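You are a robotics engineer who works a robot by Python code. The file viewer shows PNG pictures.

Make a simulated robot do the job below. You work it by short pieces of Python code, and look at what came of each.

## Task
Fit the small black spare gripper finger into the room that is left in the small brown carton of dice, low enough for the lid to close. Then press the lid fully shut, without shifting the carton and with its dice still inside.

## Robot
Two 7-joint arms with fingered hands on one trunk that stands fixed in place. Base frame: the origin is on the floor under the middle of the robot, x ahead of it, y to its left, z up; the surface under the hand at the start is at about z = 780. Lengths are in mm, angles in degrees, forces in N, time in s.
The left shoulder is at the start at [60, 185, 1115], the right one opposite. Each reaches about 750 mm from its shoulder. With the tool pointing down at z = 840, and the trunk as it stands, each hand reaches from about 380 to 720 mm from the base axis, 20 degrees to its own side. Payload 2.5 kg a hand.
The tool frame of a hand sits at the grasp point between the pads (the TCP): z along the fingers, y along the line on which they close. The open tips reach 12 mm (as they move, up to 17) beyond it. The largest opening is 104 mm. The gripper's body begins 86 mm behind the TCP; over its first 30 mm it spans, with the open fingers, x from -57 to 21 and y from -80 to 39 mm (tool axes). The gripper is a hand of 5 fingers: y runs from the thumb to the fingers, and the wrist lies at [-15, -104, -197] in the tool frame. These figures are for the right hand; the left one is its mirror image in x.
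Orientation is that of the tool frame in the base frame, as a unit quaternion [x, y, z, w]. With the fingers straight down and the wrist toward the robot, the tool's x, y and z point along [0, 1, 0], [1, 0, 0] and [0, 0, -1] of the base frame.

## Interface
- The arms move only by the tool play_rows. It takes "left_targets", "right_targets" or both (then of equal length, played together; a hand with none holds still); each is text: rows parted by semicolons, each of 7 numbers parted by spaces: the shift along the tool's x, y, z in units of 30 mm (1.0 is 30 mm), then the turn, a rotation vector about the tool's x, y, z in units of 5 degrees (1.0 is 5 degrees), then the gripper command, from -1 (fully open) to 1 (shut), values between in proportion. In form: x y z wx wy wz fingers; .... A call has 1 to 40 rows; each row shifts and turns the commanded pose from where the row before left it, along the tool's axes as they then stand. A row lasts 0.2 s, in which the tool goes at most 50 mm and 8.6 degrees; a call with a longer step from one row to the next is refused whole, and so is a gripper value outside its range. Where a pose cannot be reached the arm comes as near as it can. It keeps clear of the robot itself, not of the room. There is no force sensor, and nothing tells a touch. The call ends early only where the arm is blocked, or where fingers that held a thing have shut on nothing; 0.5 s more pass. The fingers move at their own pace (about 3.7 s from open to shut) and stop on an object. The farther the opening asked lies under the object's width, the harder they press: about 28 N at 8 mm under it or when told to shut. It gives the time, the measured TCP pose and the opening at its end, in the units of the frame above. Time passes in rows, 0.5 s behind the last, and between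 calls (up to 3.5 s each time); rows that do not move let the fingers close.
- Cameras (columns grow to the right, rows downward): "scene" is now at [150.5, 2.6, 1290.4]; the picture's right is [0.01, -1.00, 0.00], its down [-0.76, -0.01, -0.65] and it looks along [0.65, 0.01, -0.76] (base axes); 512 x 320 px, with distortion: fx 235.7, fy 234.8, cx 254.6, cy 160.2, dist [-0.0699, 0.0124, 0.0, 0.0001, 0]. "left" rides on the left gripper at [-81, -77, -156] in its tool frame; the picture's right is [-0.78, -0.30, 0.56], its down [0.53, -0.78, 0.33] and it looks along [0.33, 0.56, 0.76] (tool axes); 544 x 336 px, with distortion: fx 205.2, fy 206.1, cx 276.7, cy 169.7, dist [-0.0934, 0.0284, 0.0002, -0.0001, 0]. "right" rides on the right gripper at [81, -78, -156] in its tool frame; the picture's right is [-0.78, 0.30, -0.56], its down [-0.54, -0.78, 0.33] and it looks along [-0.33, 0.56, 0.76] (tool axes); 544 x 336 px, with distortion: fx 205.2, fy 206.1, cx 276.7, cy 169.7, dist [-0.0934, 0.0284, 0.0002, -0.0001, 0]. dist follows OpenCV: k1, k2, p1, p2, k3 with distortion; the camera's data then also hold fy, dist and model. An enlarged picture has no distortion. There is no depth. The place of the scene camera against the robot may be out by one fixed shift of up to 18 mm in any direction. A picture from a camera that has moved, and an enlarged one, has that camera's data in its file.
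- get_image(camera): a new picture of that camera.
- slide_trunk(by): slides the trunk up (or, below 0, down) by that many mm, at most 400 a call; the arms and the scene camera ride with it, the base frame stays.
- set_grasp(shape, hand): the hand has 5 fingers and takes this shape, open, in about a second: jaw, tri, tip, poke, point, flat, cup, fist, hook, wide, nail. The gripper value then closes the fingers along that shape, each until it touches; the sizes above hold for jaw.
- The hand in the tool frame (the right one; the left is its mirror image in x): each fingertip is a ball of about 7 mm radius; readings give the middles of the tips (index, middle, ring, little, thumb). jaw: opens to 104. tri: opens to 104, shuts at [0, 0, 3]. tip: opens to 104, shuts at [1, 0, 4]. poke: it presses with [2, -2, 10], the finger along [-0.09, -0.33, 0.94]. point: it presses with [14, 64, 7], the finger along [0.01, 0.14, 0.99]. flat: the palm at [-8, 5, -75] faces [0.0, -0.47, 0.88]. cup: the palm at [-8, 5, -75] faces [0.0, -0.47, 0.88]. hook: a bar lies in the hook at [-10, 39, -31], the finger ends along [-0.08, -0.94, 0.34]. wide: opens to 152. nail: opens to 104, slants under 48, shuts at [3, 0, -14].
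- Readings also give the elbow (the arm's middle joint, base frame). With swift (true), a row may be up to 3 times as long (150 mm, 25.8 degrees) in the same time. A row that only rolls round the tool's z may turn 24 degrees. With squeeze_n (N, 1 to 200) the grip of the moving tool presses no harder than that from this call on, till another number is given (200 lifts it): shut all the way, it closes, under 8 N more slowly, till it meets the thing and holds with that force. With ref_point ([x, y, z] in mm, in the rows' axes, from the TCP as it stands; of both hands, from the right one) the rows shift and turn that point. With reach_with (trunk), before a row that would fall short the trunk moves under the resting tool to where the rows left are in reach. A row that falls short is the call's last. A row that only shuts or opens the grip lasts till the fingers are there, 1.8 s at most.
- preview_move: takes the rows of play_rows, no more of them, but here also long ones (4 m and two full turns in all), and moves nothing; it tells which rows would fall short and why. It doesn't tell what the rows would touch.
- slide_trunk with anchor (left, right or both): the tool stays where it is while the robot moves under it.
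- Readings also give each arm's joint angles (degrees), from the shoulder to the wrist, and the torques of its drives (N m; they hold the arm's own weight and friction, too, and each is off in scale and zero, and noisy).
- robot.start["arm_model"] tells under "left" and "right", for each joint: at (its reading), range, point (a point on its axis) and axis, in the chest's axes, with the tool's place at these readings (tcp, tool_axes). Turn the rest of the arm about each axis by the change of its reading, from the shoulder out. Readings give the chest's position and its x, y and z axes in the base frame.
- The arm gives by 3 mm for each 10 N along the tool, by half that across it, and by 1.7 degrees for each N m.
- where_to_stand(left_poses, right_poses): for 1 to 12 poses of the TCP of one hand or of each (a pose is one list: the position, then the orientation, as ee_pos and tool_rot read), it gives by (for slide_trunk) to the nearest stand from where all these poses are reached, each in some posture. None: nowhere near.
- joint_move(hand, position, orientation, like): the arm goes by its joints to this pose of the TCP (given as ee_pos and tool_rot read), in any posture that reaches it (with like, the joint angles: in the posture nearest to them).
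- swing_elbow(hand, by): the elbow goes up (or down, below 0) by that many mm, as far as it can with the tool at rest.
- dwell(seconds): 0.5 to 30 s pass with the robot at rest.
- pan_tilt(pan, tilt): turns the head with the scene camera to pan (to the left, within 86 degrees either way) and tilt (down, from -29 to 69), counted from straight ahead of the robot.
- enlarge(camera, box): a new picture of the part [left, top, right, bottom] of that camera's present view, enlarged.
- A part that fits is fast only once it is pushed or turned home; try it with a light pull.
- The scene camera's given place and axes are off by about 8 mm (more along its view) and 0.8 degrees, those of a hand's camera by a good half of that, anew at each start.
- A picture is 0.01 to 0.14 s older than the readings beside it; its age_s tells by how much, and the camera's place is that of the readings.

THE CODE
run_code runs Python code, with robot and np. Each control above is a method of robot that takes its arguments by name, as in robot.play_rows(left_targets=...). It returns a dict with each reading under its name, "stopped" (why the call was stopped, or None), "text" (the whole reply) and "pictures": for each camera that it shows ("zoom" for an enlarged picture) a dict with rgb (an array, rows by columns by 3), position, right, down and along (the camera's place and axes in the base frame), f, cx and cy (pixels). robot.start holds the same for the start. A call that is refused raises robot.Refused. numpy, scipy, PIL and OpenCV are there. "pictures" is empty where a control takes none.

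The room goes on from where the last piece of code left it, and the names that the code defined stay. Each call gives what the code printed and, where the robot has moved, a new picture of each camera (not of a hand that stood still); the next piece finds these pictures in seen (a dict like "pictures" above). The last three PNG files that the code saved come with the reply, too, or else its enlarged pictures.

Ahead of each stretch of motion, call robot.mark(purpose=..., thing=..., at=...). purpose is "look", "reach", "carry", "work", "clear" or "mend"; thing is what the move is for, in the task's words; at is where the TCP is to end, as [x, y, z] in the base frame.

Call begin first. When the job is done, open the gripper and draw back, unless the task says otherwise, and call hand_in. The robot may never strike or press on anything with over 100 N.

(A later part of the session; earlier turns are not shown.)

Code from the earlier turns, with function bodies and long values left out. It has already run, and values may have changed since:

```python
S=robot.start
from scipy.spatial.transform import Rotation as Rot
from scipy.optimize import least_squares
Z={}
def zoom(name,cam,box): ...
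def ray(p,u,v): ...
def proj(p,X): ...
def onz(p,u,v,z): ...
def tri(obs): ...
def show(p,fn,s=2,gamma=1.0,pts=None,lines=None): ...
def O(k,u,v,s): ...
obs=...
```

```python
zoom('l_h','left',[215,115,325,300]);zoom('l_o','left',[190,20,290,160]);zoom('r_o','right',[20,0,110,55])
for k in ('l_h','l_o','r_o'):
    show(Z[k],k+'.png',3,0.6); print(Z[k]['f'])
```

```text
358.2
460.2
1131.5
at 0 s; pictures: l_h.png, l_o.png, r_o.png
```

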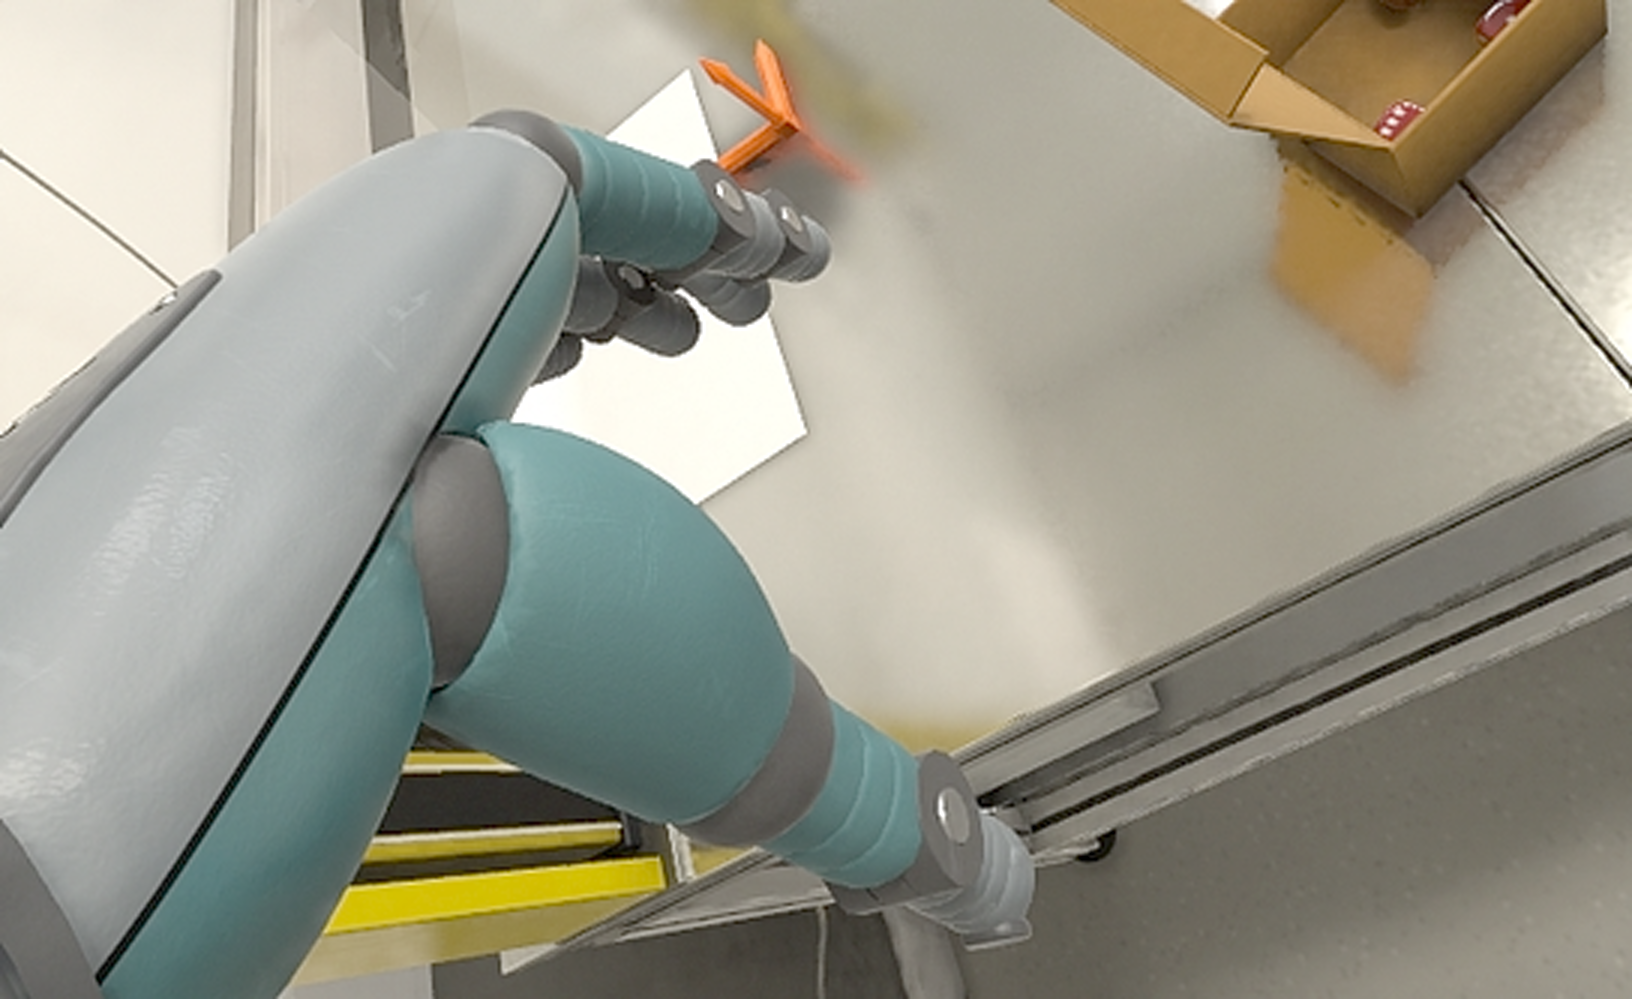

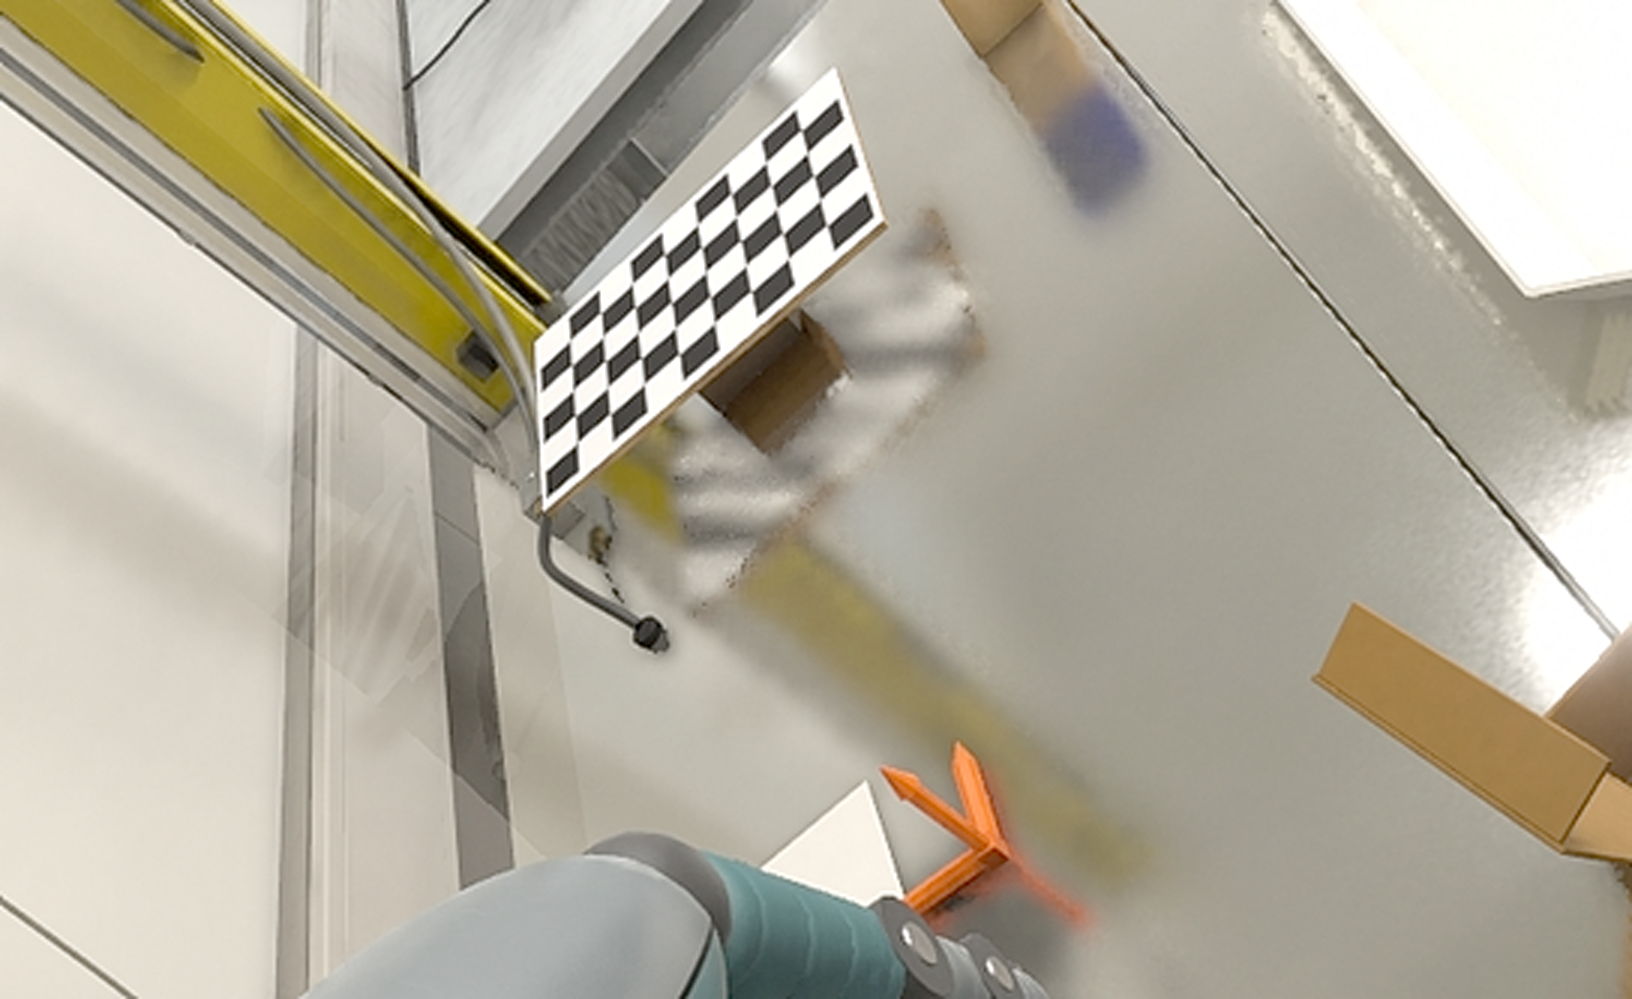

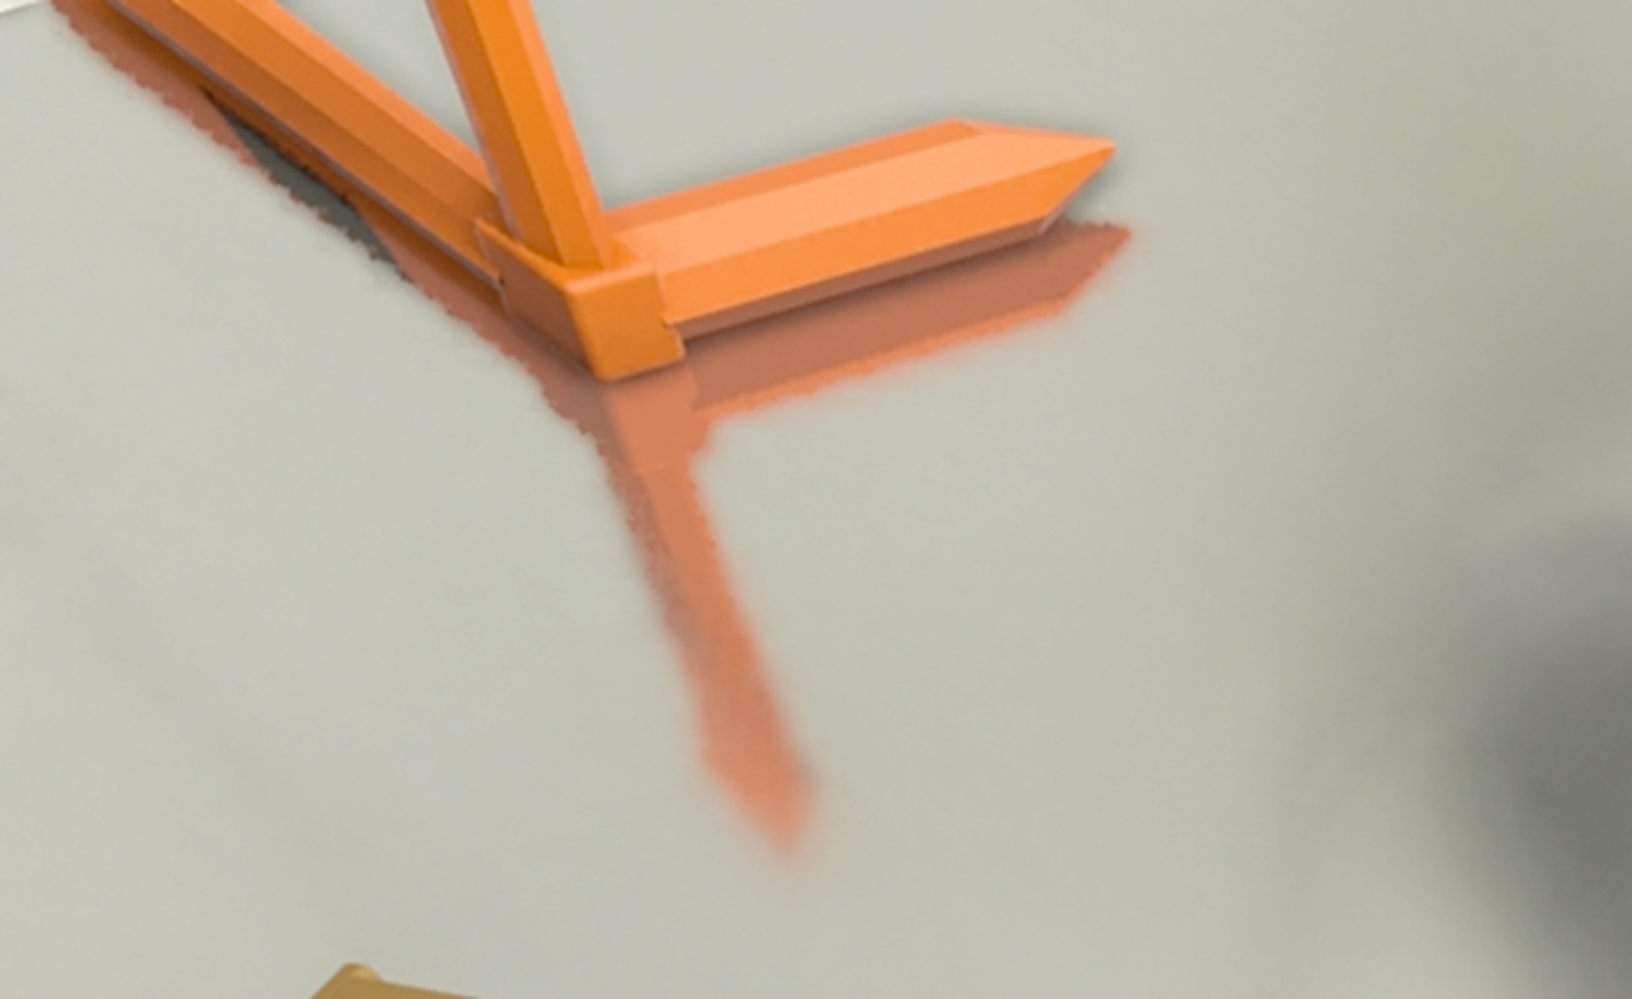

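```python
def pose(r,h): return np.array(r[h+'_ee_pos'],float),Rot.from_quat(r[h+'_tool_rot'])
def tipw(r,h,i):
    p,R=pose(r,h);return p+R.apply(r[h+'_fingertips'][i])
def keyof(p):
    for k,v in Z.items():
        if v is p: return k
OB={k:[(keyof(p),u,v,0.7) for p,u,v in o] for k,o in obs.items() if k not in('flapN','flapF','lidF')}
def add(n,k,u,v,s,sig=0.7): OB.setdefault(n,[]).append((k,(u+.5)/s-.5,(v+.5)/s-.5,sig))
for a in [('flapN','s_b',421,350,3),('flapN','l_b',472,557,3),('flapN','r_lid',156,517,3),
('flapF','s_b',421,52,3),('flapF','l_o',1353,602,3),('flapF','r_lid',559,89,3),
('lidF','s_b',329,104,3),('lidF','l_o',1312,679,3),('lidF','r_lid',410,58,3),
('d1','s_d',386,241,3),('d1','r_d',725,183,3),('d5','s_d',1125,789,3),('d5','r_d',838,860,3),
('otip','s_hl',758,354,2),('otip','l_o',959,742,3),('otip','r_o',1114,147,3),
('oup','s_hl',675,320,2),('oup','l_o',882,768,3),
('ob','s_b',108,181,3),('ob','r_o',606,380,3),
('papN','s_hl',535,598,2),('papN','l_h',807,433,3),('papF','s_hl',701,336,2),('papF','l_o',867,781,3),
('cbNR','s_hl',960,104,2),('cbNR','l_o',885,222,3),('cbFR','s_hl',1016,21,2),('cbFR','l_o',835,68,3),('cbNL','s_hl',669,77,2),('cbNL','l_o',543,511,3),
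('rth','s_hr',446,337,2),('rth','r_h',360,527,2),('rdip','s_hr',265,116,2),('rdip','r_h',464,121,2),
('lth','s_hl',123,493,2),('lth','l_h',952,815,3),('ldip','s_hl',376,298,2),('ldip','l_h',790,217,3),('lpip','s_hl',319,247,2),('lpip','l_h',729,196,3),
('ri','s_hr',292,220,2,2),('ri','r_h',461,140,2,1),('rm','s_hr',395,226,2,2),('rm','r_h',501,172,2,1),('rr','r_h',548,195,2,1),
('li','s_hl',394,327,2,1),('li','l_h',800,251,3,1),('lm','l_h',741,295,3,1),('lr','l_h',670,327,3,1)]: add(*a)
known={'ri':tipw(S,'right',0),'rm':tipw(S,'right',1),'rr':tipw(S,'right',2),'li':tipw(S,'left',0),'lm':tipw(S,'left',1),'lr':tipw(S,'left',2)}
CI={'s':0,'r':1,'l':2}
def corr(p,c):
    A=np.stack([p['right'],p['down'],p['along']],1);B=A@Rot.from_rotvec(np.radians(c[3:])).as_matrix()
    q=dict(p);q['position']=p['position']+A@c[:3];q['right'],q['down'],q['along']=B.T;return q
table_pts=['HNb','FNb','fLNb','fRNb','ob','papN','papF']
def BA():
    global C,P,TZ
    names=[n for n in OB if len(OB[n])>1 or n in known]
    X0=[known[n] if n in known else tri([(Z[k],u,v) for k,u,v,s in OB[n]])[0] for n in names]
    vk=lambda k:(k[0],)+tuple(np.round(Z[k]['position'],0))
    keys=sorted({k for n in names for k,_,_,_ in OB[n]});views=sorted({vk(k) for k in keys});nv=len(views)
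    def res(x,det=False):
        c=x[:18].reshape(3,6);tz=x[18];dv=x[19:19+6*nv].reshape(nv,6);X=x[19+6*nv:].reshape(-1,3);r=[];D={}
        cz={k:corr(Z[k],c[CI[k[0]]]+dv[views.index(vk(k))]) for k in keys}
        for n,Xn in zip(names,X):
            for k,u,v,s in OB[n]:
                e=(proj(cz[k],Xn)-[u,v])/(s*max(1,Z[k]['f']/1100));r+=list(e);D[n,k]=np.linalg.norm(e)
            if n in known: r+=list((Xn-known[n])/0.8)
            if n in table_pts: r.append((Xn[2]-tz)/0.6)
        r+=list((c/np.array([[10,10,12,.6,.6,.6],[3,3,4,.35,.35,.35],[3,3,4,.35,.35,.35]])).ravel())
        r+=list((dv/np.array([.3,.3,.3,.08,.08,.08])).ravel())
        return (D,cz) if det else np.array(r)
    sol=least_squares(res,np.r_[np.zeros(18),775,np.zeros(6*nv),np.ravel(X0)],loss='soft_l1',f_scale=2,x_scale='jac')
    C=sol.x[:18].reshape(3,6);TZ=sol.x[18];P=dict(zip(names,sol.x[19+6*nv:].reshape(-1,3)))
    cov=np.linalg.inv(sol.jac.T@sol.jac);sd=np.sqrt(np.diag(cov))
    global CZ
    D,CZ=res(sol.x,True)
    with np.printoptions(precision=2): print(C,'\n',sd[:18].reshape(3,6))
    print('table',TZ,sd[18],'cost',sol.cost,'worst',sorted([(round(v,1),k) for k,v in D.items()])[-5:])
    return dict(zip(names,sd[19+6*nv:].reshape(-1,3)))
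sd=BA()
for n in P: print(n,P[n],sd[n])
```

```text
[[ 1.73  9.12 -8.74  0.06 -0.08 -0.33]
 [-5.45 -1.23  5.71  0.23 -0.06 -0.6 ]
 [ 1.28 -2.86 -1.07  0.25  0.12 -0.03]] 
 [[1.6  1.5  1.09 0.21 0.18 0.13]
 [1.   0.9  1.19 0.2  0.19 0.14]
 [0.95 0.97 1.32 0.21 0.18 0.14]]
table 783.3526741303443 1.9684560183299271 cost 19.0324806015739 worst [(np.float64(1.0), ('otip', 's_hl')), (np.float64(1.1), ('lidN', 's_b')), (np.float64(1.3), ('HF', 's_b')), (np.float64(1.7), ('HN', 'l_b')), (np.float64(1.7), ('HN', 's_b'))]
HN [525.2 194.9 846.9] [1.5 0.7 1.8]
HF [618.3 221.2 847.4] [1.9 1.1 2.1]
FN [552.9  99.9 846.9] [1.5 0.6 1.7]
FF [645.6 126.6 846.8] [1.8 0.7 1.8]
HNb [525.8 194.7 783.3] [1.7 0.8 2. ]
FNb [552.8 100.1 783.2] [1.7 0.7 2. ]
HFin [616.8 217.5 786.8] [2.1 1.1 2.4]
p2a [624.8 138.5 807.3] [1.9 0.8 2. ]
p2b [613.3 144.3 807.4] [1.8 0.8 1.9]
p1 [567.5 126.8 806.9] [1.7 0.7 2. ]
p6 [557.1 182.5 806.9] [1.7 0.8 2. ]
lidN [512.9 237.4 941.1] [1.3 0.7 1.5]
crumb1 [647.5 103.6 784.2] [2.2 0.9 2.5]
crumb2 [597.6 101.7 782.9] [2.  0.9 2.4]
sc1 [556.7   5.3 794.5] [1.7 0.7 1.9]
sc2 [557.    0.9 794.5] [1.7 0.8 1.9]
knob [557.7 -11.5 808.5] [1.7 0.8 1.9]
fLN [549.1   8.3 793.3] [1.7 0.7 1.9]
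fLF [563.8   9.4 793.3] [1.7 0.7 1.9]
fRN [552.2 -38.4 793.9] [1.7 0.8 2. ]
fLNb [548.8   8.3 783.5] [1.7 0.8 2. ]
fRNb [551.8 -38.  783.5] [1.7 0.8 2. ]
flapN [520.6 217.8 952. ] [1.3 0.7 1.4]
flapF [609.6 243.6 951.9] [1.6 0.8 1.5]
lidF [605.7 263.9 941.5] [1.6 0.9 1.5]
d1 [1227.   -43.9  797.8] [11.8  2.3  6.5]
d5 [ 982.6 -191.4  798.2] [6.1 2.4 4.4]
otip [861.1 435.3 790.5] [3.5 2.6 3. ]
oup [787.1 440.1 868.1] [5.4 3.2 4. ]
ob [781.  435.  783.2] [2.9 2.1 2.1]
papN [597.4 494.7 783.3] [2.3 2.1 2.1]
papF [893.3 496.6 783.4] [4.1 2.7 2.1]
cbNR [1212.  337.  839.] [11.   3.2  5.3]
cbFR [1422.9  319.8  839.8] [14.9  3.7  6.1]
cbNL [1239.7  631.1  851. ] [17.6  9.2  7.6]
rth [ 438.3  -90.9 1182.9] [0.9 0.8 0.8]
rdip [ 541.3  -85.8 1177.1] [1.2 0.7 0.8]
lth [ 349.2  318.7 1097.5] [0.9 1.2 1.3]
ldip [ 454.6  314.1 1091.9] [1.3 1.1 1.3]
lpip [ 445.9  312.2 1115.2] [1.2 1.1 1.2]
ri [ 550.1  -95.  1160.2] [0.7 0.6 0.6]
rm [ 550.9 -112.3 1159. ] [0.7 0.6 0.6]
rr [ 551.1 -129.  1163. ] [0.7 0.7 0.7]
li [ 461.   322.4 1075.3] [0.7 0.6 0.7]
lm [ 461.3  339.5 1073.7] [0.7 0.7 0.7]
lr [ 462.7  356.8 1077.4] [0.7 0.7 0.7]
at 0 s; pictures: none, as the robot has not moved
```

```python
from scipy.spatial.transform import Slerp
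R0=Rot.from_matrix(np.array([[0,1,0],[1,0,0],[0,0,-1]]).T)
def ori(yaw,rx=0,ry=0): return Rot.from_euler('z',yaw,degrees=True)*R0*Rot.from_euler('y',ry,degrees=True)*Rot.from_euler('x',rx,degrees=True)
def pl(p,R): return [float(a) for a in list(p)+list(R.as_quat())]
cc=(P['HN']+P['HF']+P['FN']+P['FF'])/4;cc[2]=TZ
U=np.array([np.cos(np.radians(16)),np.sin(np.radians(16)),0]);V=np.array([-U[1],U[0],0]);W=np.array([0,0,1.])
def cw(u,v,w): return cc+u*U+v*V+w*W
def wc(X): d=np.array(X)-cc;return np.stack([d@U,d@V,d@W],-1)
for n in ['HN','HF','FN','FF','HFin','p2a','p2b','p1','p6','lidN','lidF','flapN','flapF']: print(n,wc(P[n]))
for nm,p,R in [('grasp',[558,-11,803],ori(4)),('grasp ry20',[558,-11,803],ori(4,0,-20)),('grasp94',[558,-11,803],ori(94))]+[(f'place{y},{ry}',cw(5,12,23),ori(y,0,ry)) for y in (16,36,61,90,106) for ry in (0,-20)]:
    r=robot.where_to_stand(right_poses=[pl(p,R)]);print(nm,r['text'][:200])
```

```text
HN [-48.5  49.5  63.5]
HF [48.2 49.2 64.1]
FN [-48.1 -49.4  63.5]
FF [ 48.4 -49.3  63.4]
HFin [45.8 46.   3.5]
p2a [ 31.6 -32.1  23.9]
p2b [ 22.2 -23.3  24. ]
p1 [-26.6 -27.6  23.5]
p6 [-21.2  28.8  23.6]
lidN [-48.6  93.8 157.7]
lidF [ 47.9  93.7 158.2]
flapN [-46.6  72.8 168.7]
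flapF [ 46.   73.1 168.6]
grasp by: -100.0
grasp ry20 by: -100.0
grasp94 by: None
place16,0 by: None
place16,-20 by: None
place36,0 by: None
place36,-20 by: None
place61,0 by: None
place61,-20 by: None
place90,0 by: None
place90,-20 by: None
place106,0 by: None
place106,-20 by: None
at 0 s; pictures: scene
```

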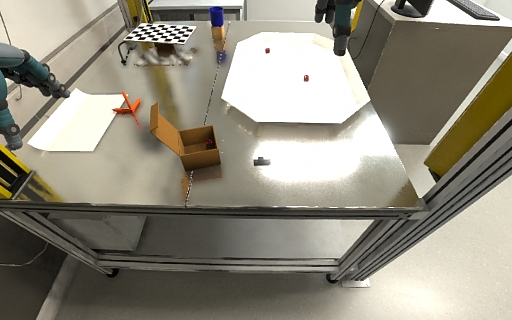

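```python
AM=S['arm_model'];CP=np.array(S['chest position']);CA=np.array(S['chest axes']).T
def rodr(a,t):
    K=np.array([[0,-a[2],a[1]],[a[2],0,-a[0]],[-a[1],a[0],0]]);return np.eye(3)+np.sin(t)*K+(1-np.cos(t))*K@K
def fk(h,q,full=False):
    m=AM[h];R=np.eye(3);t=np.zeros(3);pts=[];axs=[]
    for i in range(7):
        a=np.array(m['axis'][i]);a/=np.linalg.norm(a);p=np.array(m['point'][i]);pts.append(R@p+t);axs.append(R@a)
        Ri=rodr(a,np.radians(q[i]-m['at'][i]));t=t+R@(p-Ri@p);R=R@Ri
    p=R@np.array(m['tcp'])+t;Rt=R@np.array(m['tool_axes']).T
    return (p,Rt,np.array(pts),np.array(axs)) if full else (p,Rt)
def ik(h,p,R,dz=0,q0=None,it=80,mar=3):
    m=AM[h];lo,hi=np.array(m['range']).T;q=np.array(m['at'] if q0 is None else q0,float)
    pt=CA.T@(np.array(p)-CP-[0,0,dz]);Rt=CA.T@R.as_matrix()
    def f(q):
        a,B=fk(h,q);return np.r_[a-pt,200*Rot.from_matrix(B@Rt.T).as_rotvec()]
    def J(q):
        a,B,pts,axs=fk(h,q,True);return np.r_[np.cross(axs,a-pts).T,200*axs.T]*np.pi/180
    s=least_squares(f,np.clip(q,lo+mar+.01,hi-mar-.01),J,bounds=(lo+mar,hi-mar),max_nfev=it)
    return s.x,np.linalg.norm(s.fun)
for h in ('left','right'):
    p,R,pts,ax=fk(h,AM[h]['at'],True);print(h,CA@p+CP,np.linalg.norm(pts[3]-pts[1]),np.linalg.norm(pts[5]-pts[3]),R.T@(pts[5]-p))
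for h in ('right','left'):
  for dz in (0,-100):
    for nm,p,R in [(f'grasp{y}',[558,-11,803],ori(y)) for y in (-86,4,94)]+[(f'place{y}',cw(5,12,23),ori(y)) for y in (-74,-29,16,61,106)]:
        q,e=ik(h,p,R,dz);print(h,dz,nm,q,round(e,1))
```

```text
left [ 398.6  327.6 1079.6] 270.77054862004474 255.8190571478208 [  15.  -104.4 -197.3]
right [ 488.2 -104.3 1163.9] 270.7358306541637 255.7972634724617 [ -15.  -104.5 -197.2]
right 0 grasp-86 [  76.4  -20.   -90.    18.9 -128.8   96.1  -54.1] 25.5
right 0 grasp4 [  81.5   15.6 -101.8   75.5 -130.8   58.2 -107.5] 1.4
right 0 grasp94 [  88.6    8.1 -144.    39.5 -161.   -52.9 -112. ] 54.8
right 0 place-74 [  76.2  -20.   -90.    37.9 -130.8   84.   -48.1] 113.5
right 0 place-29 [  73.7  -20.   -90.    38.1 -142.6   69.8  -84. ] 62.3
right 0 place16 [  74.4  -20.   -90.    29.7 -129.3   47.3 -132.7] 21.7
right 0 place61 [  84.9  -11.9 -117.2   44.2  -90.    25.3 -169. ] 54.4
right 0 place106 [  85.6  -13.9 -144.    27.2 -161.   -44.8 -108.2] 92.1
right -100 grasp-86 [  88.5  -20.   -90.    20.7 -122.1  106.2  -58.2] 18.3
right -100 grasp4 [  91.6   18.2  -95.3   81.4 -121.4   68.2 -113. ] 0.6
right -100 grasp94 [ 100.1    9.2 -144.    41.7 -161.   -61.9 -103.5] 60.6
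right -100 place-74 [  89.1  -20.   -90.    40.1 -120.3   91.5  -50.2] 108.4
right -100 place-29 [  87.4  -20.   -90.    41.2 -130.3   77.7  -87.1] 55.7
right -100 place16 [  87.9  -20.   -90.    32.3 -116.6   57.1 -136.1] 13.8
right -100 place61 [  94.2   -7.8 -105.9   51.   -90.    37.2 -169. ] 52.7
right -100 place106 [  96.5  -14.3 -144.    26.7 -161.   -54.8  -98.6] 84.1
left 0 grasp-86 [ 63.3   8.3 -54.5  46.4  80.1 -69.2 -61.2] 19.8
left 0 grasp4 [ 59.3   6.9 -66.5  71.4  22.7 -77.8  61.7] 0.2
left 0 grasp94 [ 76.9 -20.  -90.   21.   54.9 -97.8 134.7] 42.2
left 0 place-74 [ 75.7  13.8 -61.5   8.7 100.9 -75.2 -88.4] 4.2
left 0 place-29 [ 51.7  31.9 -43.8  70.   56.  -60.5  -7.5] 5.0
left 0 place16 [ 64.3  32.1 -71.5  76.4  35.6 -69.8  63.2] 0.0
left 0 place61 [ 63.4  11.5 -59.7  54.2  17.9 -95.5  93. ] 0.0
left 0 place106 [ 76.7  -7.8 -68.6   8.7  33.7 -95.1 122.4] 25.4
left -100 grasp-86 [ 76.4   7.2 -55.4  43.2  86.8 -79.  -57.1] 7.4
left -100 grasp4 [ 68.7   6.7 -60.6  77.1  29.1 -90.7  58. ] 0.1
left -100 grasp94 [  88.9  -20.   -90.    22.8   61.8 -107.8  131.3] 35.6
left -100 place-74 [ 75.6  25.4 -47.9  40.2  87.  -84.2 -65.6] 9.7
left -100 place-29 [ 63.6  33.7 -43.8  73.2  61.1 -73.4  -4.2] 0.6
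left -100 place16 [ 65.2  29.1 -51.6  81.7  33.2 -87.9  51.4] 0.0
left -100 place61 [  63.     3.2  -30.5   60.9   -7.8 -109.6   72.6] 0.0
left -100 place106 [  88.3   -7.9  -81.2    8.7   48.4 -104.8  117.6] 18.1
at 0 s; pictures: none, as the robot has not moved
```

```python
for nm,ps in [('flat',[pl([558,-11,803],ori(4)),pl(cw(2,0,23),ori(16))]),('ry20',[pl([558,-11,803],ori(4,0,20)),pl(cw(2,0,23),ori(16,0,20))]),('ry35',[pl([558,-11,803],ori(4,0,35)),pl(cw(2,0,23),ori(16,0,35))])]:
    print(nm,robot.where_to_stand(left_poses=ps)['text'])
print(ori(4,0,20).as_matrix().round(2).tolist())
robot.mark(purpose='reach',thing='small black spare gripper finger',at=[558,-11,803])
r=robot.set_grasp(shape='tip',hand='left');print(r['text']);R1=r
zoom('s_hl2','scene',[0,30,90,160]);zoom('l_h2','left',[200,125,320,295])
for k in ('s_hl2','l_h2'): show(Z[k],k+'.png',3,0.6,pts=[tipw(r,'left',i) for i in range(5)][:0])
```

```text
flat by: -100.0
ry20 by: -100.0
ry35 by: None
[[-0.07, 1.0, -0.02], [0.94, 0.07, 0.34], [0.34, -0.0, -0.94]]
clock: 0.9
left_ee_pos: [402.5, 328.5, 1077.5]
left_tool_rot: [0.706, 0.708, -0.002, 0.0]
left_grip_width: 103.2
left_shape: tip
left_fingertips: [[-0.9, 57.8, 2.6], [8.0, -3.4, -42.0], [25.3, -7.5, -50.0], [37.2, -8.5, -56.0], [-0.2, -59.2, 1.1]]
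left_joint angles: [62.1, 71.7, -16.4, 112.5, 78.0, -105.0, 27.5]
left_joint torques: [4.55, 3.3, 4.64, -0.88, -0.57, 0.68, -0.02]
left_elbow: [147.0, 438.6, 1089.4]
right_ee_pos: [492.2, -100.7, 1162.9]
right_tool_rot: [0.707, 0.708, -0.001, -0.001]
right_grip_width: 103.5
right_shape: jaw
right_fingertips: [[6.4, 58.3, 2.7], [-10.9, 59.4, 3.9], [-28.4, 59.0, -0.1], [-43.6, 56.4, -19.1], [0.0, -59.3, 2.5]]
right_joint angles: [119.7, 31.6, -78.7, 85.7, -96.9, 96.9, -126.9]
right_joint torques: [7.52, -0.2, 5.28, -1.89, -0.62, -0.51, 0.06]
right_elbow: [268.7, -310.9, 1237.0]
trunk travel left (down, up): [-670.0, 180.0]
chest position: [3.8, 0.9, 1114.6]
chest axes: [[1.0, 0.0, -0.0034], [0.0, 1.0, -0.0011], [0.0034, 0.0011, 1.0]]
head pan, tilt: [0.7, 49.4]
at 1 s; pictures: scene, s_hl2.png, l_h2.png
```

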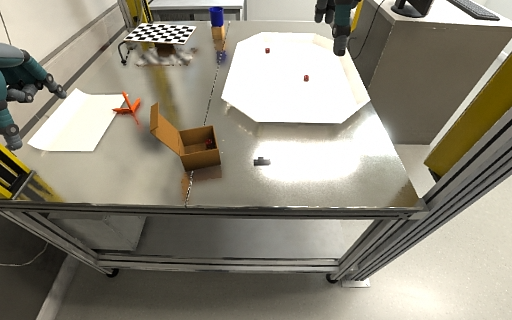

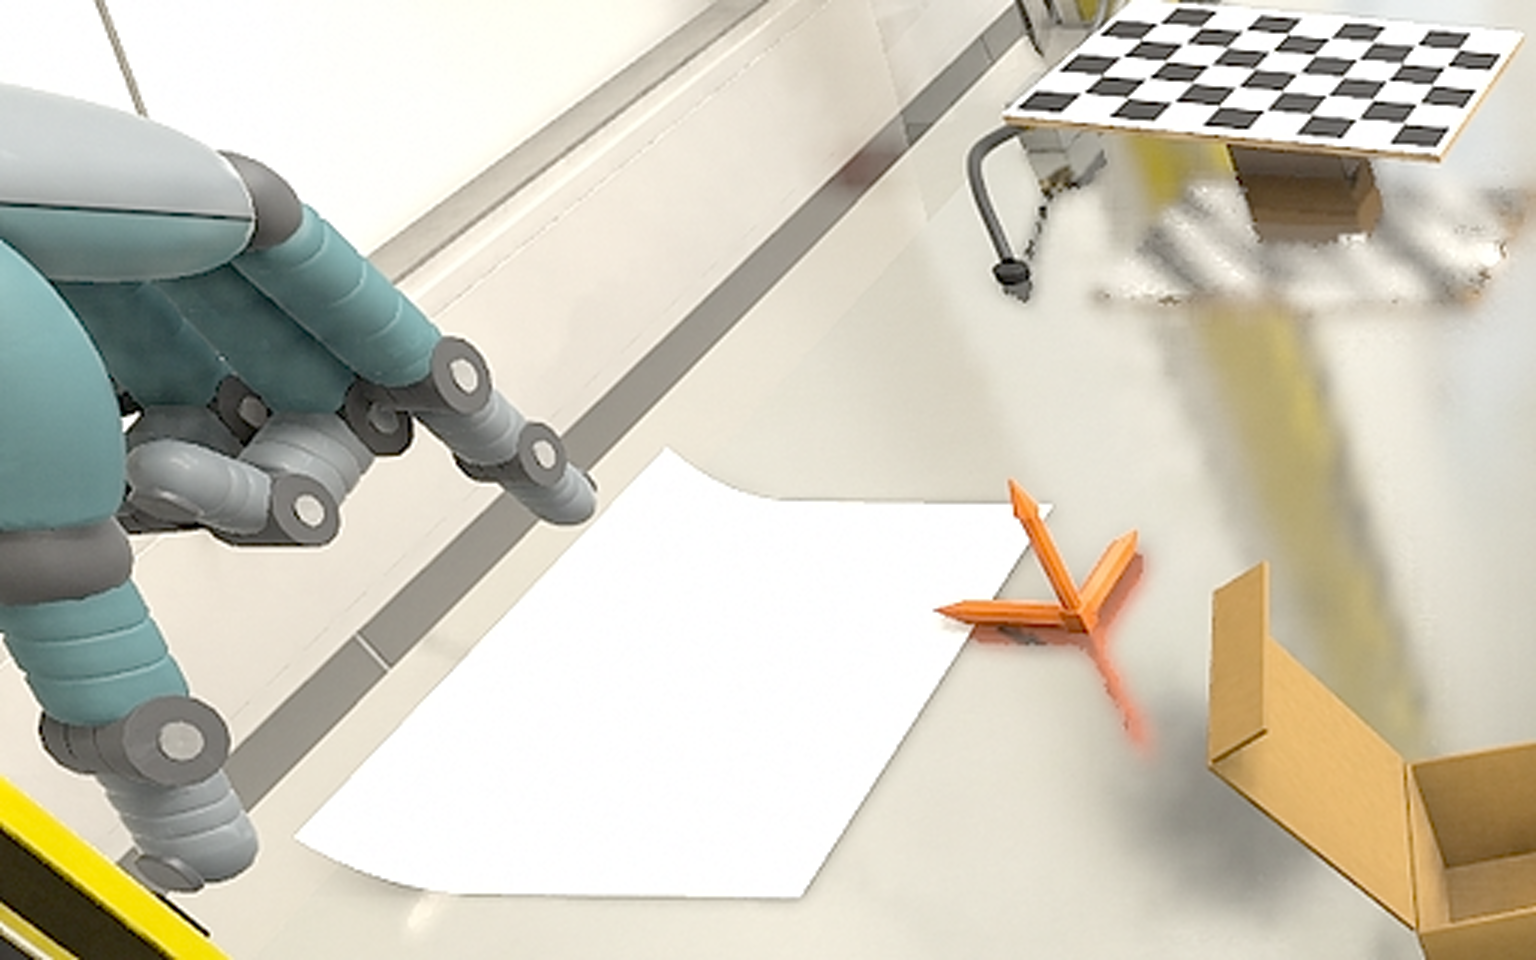

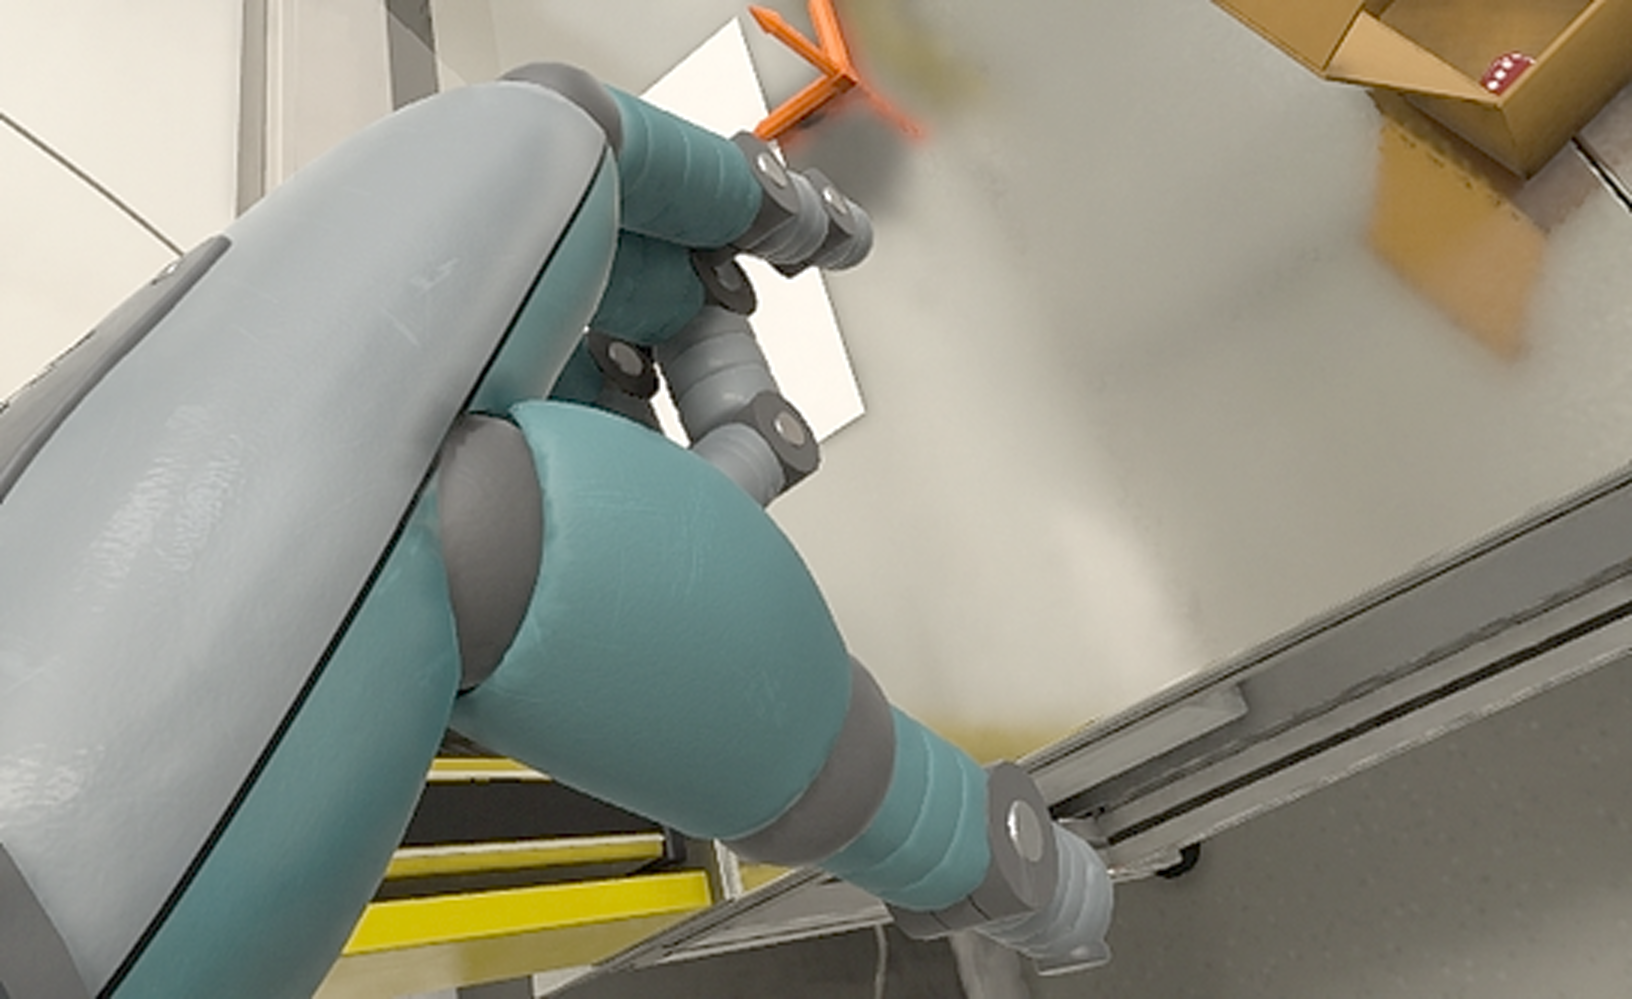

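```python
def cz(k): return corr(Z[k],C[CI[k[0]]])
def OC(k,u,v,s): return (cz(k),(u+.5)/s-.5,(v+.5)/s-.5)
p,R=pose(R1,'left')
for n,a,b in [('iPIP',(463,375),(771,170)),('iDIP',(544,455),(836,201)),('mPIP',(383,417),(728,278)),('mDIP',(308,510),(789,427)),('rPIP',(251,408),(624,357)),('thIP',(179,740),(1024,830)),('iMCP',(250,200),(555,120)),('thMCP',(55,560),(800,765))]:
    X,e=tri([OC('s_hl2',*a,3),OC('l_h2',*b,3)]);print(n,R.inv().apply(X-p),e)
```

```text
iPIP [-13.6  42.1 -37.4] [0.0, 0.0]
iDIP [-10.4  50.  -13.6] [0.0, 0.0]
mPIP [  3.   34.7 -31.8] [0.1, 0.1]
mDIP [  2.2   6.8 -28. ] [0.5, 0.5]
rPIP [ 22.1  28.9 -37.3] [0.3, 0.3]
thIP [ -9.7 -54.2 -20.4] [0.1, 0.1]
iMCP [-11.6  29.1 -79.7] [0.1, 0.1]
thMCP [ -3.8 -43.  -50.6] [1.2, 1.2]
at 1 s; pictures: none, as the robot has not moved
```

```python
def gw(w): return 1-2*w/104
def rows_from(p0,Rs0,path):
    out=[];p,R=np.array(p0,float),Rs0
    for q,Q,g in path:
        d=R.inv().apply(np.array(q)-p)/30;w=np.degrees((R.inv()*Q).as_rotvec())/5
        out.append(' '.join(f'{a:.4f}' for a in [*d,*w,g]));p,R=np.array(q,float),Q
    return '; '.join(out)
def bez(ctrl,n,ease=True):
    from math import comb
    ctrl=np.array(ctrl,float);k=len(ctrl)-1;t=np.linspace(0,1,400)[:,None]
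    X=sum(comb(k,i)*t**i*(1-t)**(k-i)*ctrl[i] for i in range(k+1));L=np.r_[0,np.cumsum(np.linalg.norm(np.diff(X,axis=0),axis=1))]
    s=np.arange(1,n+1)/n
    if ease: s=0.25*s+0.75*(3*s**2-2*s**3)
    return np.stack([np.interp(s*L[-1],L,X[:,j]) for j in range(3)],1),s
def curve(ctrl,Ra,Rb,n,g,ease=True):
    X,s=bez(ctrl,n,ease);sl=Slerp([0,1],Rot.concatenate([Ra,Rb]))
    return [(x,sl(min(1,a)),g) for x,a in zip(X,s)]
p,R=pose(R1,'left')
Rg=ori(3.8,0,12)
path=curve([p,[450,200,1030],[558,0,925],[558,-12,842]],R,Rg,16,gw(42))
rows=rows_from(p,R,path)
Rp=ori(16,0,12)
full=path+curve([path[-1][0],[558,-12,803]],Rg,Rg,2,0)+curve([[558,-12,803],[558,-12,900],cw(-2,0,115)],Rg,Rp,8,0)+curve([cw(-2,0,115),cw(-2,0,22)],Rp,Rp,4,0)
print(robot.preview_move(left_targets=rows_from(p,R,full))['text'])
q=None
for x,Q,g in full[::2]:
    q,e=ik('left',x,Q,0,q);print(x,x+Q.apply([15,-104,-197]),x+Q.apply([-81,-77,-156]),q,round(e,1))
```

```text
every row is in reach
left fingertips at the last pose, as now bent (base frame): [[638.0, 176.0, 803.0], [578.0, 159.0, 849.0], [571.0, 171.0, 861.0], [567.0, 181.0, 869.0], [525.0, 144.0, 804.0]]
[ 406.1  318.9 1073.9] [ 302.6  333.  1271.2] [ 329.9  237.2 1229.9] [  64.1   70.4  -20.2  112.7   76.6 -104.3   29.1] 0.1
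[ 420.7  282.5 1059.3] [ 317.2  292.2 1256.9] [ 345.1  197.4 1213.7] [  66.2   62.3  -24.6  115.6   69.9 -107.7   35. ] 0.8
[ 443.5  230.2 1035.9] [ 340.1  233.2 1233.7] [ 368.7  140.  1187.8] [  66.2   49.8  -29.8  117.2   58.6 -112.    40.7] 0.0
[ 471.6  169.5 1005.1] [ 368.4  164.6 1203. ] [ 397.9   73.3 1153.9] [  69.9   39.9  -43.8  113.7   49.6 -109.9   48.1] 0.2
[501.4 107.7 968.7] [ 398.4   94.6 1166.3] [ 428.9    5.4 1113.9] [  71.1   27.7  -54.2  104.4   39.9 -107.1   52.5] 0.1
[528.7  52.2 928.7] [ 426.    31.2 1125.8] [ 457.3  -55.8 1070.3] [  72.7   17.   -64.2   91.    34.6 -100.8   56.5] 0.0
[548.7  10.7 887.8] [ 446.4  -16.9 1084.3] [ 478.4 -102.  1026.3] [ 72.3   7.4 -70.3  76.8  30.7 -94.   58.4] 0.0
[557.4  -9.5 852.6] [ 455.3  -41.5 1048.6] [ 487.8 -125.2  988.9] [ 70.1   2.  -73.2  67.9  27.5 -88.8  59.4] 1.4
[558.  -12.  822.5] [ 456.   -45.1 1018.3] [ 488.6 -128.5  958.3] [ 67.3   0.6 -74.7  64.4  25.  -85.3  60.4] 1.3
[558.1 -11.  817.1] [ 456.6  -45.5 1012.9] [ 490.3 -128.5  952.9] [ 66.9   0.1 -74.9  63.1  24.7 -84.9  61. ] 0.5
[562.5  18.3 867. ] [ 463.1  -21.9 1062.9] [ 501.5 -102.8 1002.8] [ 72.    4.7 -72.3  68.8  29.  -91.8  60.3] 0.3
[572.8  87.3 893.5] [ 476.5   40.1 1089.3] [ 520.6  -37.8 1029.2] [ 73.5  14.7 -68.8  74.7  31.5 -94.3  57.5] 0.4
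[581.5 146.1 898.3] [ 488.1   93.4 1094.1] [ 536.5   18.1 1034.1] [ 72.9  22.  -66.   76.1  32.1 -93.1  54.5] 0.3
[583.6 160.1 881.6] [ 490.9  106.2 1077.5] [ 540.3   31.5 1017.4] [ 70.9  23.6 -66.1  75.7  31.2 -90.7  54.7] 0.1
[583.6 160.1 822.1] [ 490.9  106.2 1017.9] [540.3  31.5 957.8] [ 64.8  22.6 -67.9  72.2  26.8 -83.8  57.2] 0.0
at 1 s; pictures: scene
```

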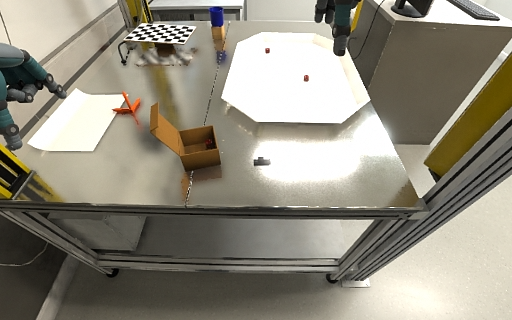

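```python
robot.mark(purpose='reach',thing='small black spare gripper finger',at=[558,-12,803])
r=robot.play_rows(left_targets=rows);print(r['text']);R2=r;CMD=path[-1][:2]
def zat(name,cam,X,half,r=None):
    pic=robot.get_image(camera=cam)['pictures'][cam];c=proj(corr(pic,C[CI[cam[0]]]),X);H,Wd=pic['rgb'].shape[:2]
    hw,hh=half if hasattr(half,'__len__') else (half*1.6,half)
    return zoom(name,cam,[int(max(0,c[0]-hw)),int(max(0,c[1]-hh)),int(min(Wd,c[0]+hw)),int(min(H,c[1]+hh))])
zat('s_g','scene',[558,-12,820],28);zat('l_g','left',[558,-12,815],50);zat('r_g','right',[558,-12,820],28)
for k in ('s_g','l_g','r_g'): show(cz(k),k+'.png',3,0.6,pts=[tipw(r,'left',i) for i in (0,4)]+[P[n] for n in ('sc1','sc2','knob','fLN','fLF','fRN')])
```

```text
clock: 5.2
left_ee_pos: [556.1, -10.8, 841.7]
left_tool_rot: [0.681, 0.725, 0.073, -0.077]
left_grip_width: 42.9
left_shape: tip
left_fingertips: [[0.4, 27.9, 3.7], [8.9, -3.8, -47.4], [24.8, -7.3, -55.3], [37.0, -8.0, -60.3], [0.8, -29.5, 2.9]]
left_joint angles: [70.9, 2.2, -77.2, 68.5, 29.2, -88.0, 62.4]
left_joint torques: [8.04, -0.69, 5.06, 2.37, -1.01, 0.04, 0.01]
left_elbow: [316.9, 177.7, 1029.3]
right_ee_pos: [492.3, -105.7, 1162.3]
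right_tool_rot: [0.707, 0.708, -0.001, -0.001]
right_grip_width: 103.5
right_shape: jaw
right_fingertips: [[6.4, 58.3, 2.7], [-10.9, 59.4, 3.9], [-28.4, 59.0, -0.1], [-43.6, 56.4, -19.1], [0.0, -59.3, 2.5]]
right_joint angles: [119.8, 31.7, -78.6, 86.2, -96.8, 97.0, -126.6]
right_joint torques: [7.34, -0.56, 5.23, -1.42, -0.63, -0.47, 0.1]
right_elbow: [263.5, -310.8, 1238.5]
left joints allow a turn about the tool's z of: [90.0, -40.0]
trunk travel left (down, up): [-670.0, 180.0]
chest position: [4.5, -1.3, 1114.8]
chest axes: [[1.0, 0.0, -0.0045], [0.0, 1.0, 0.0009], [0.0045, -0.0009, 1.0]]
head pan, tilt: [0.7, 49.4]
at 5 s; pictures: scene, left, s_g.png, l_g.png, r_g.png
```

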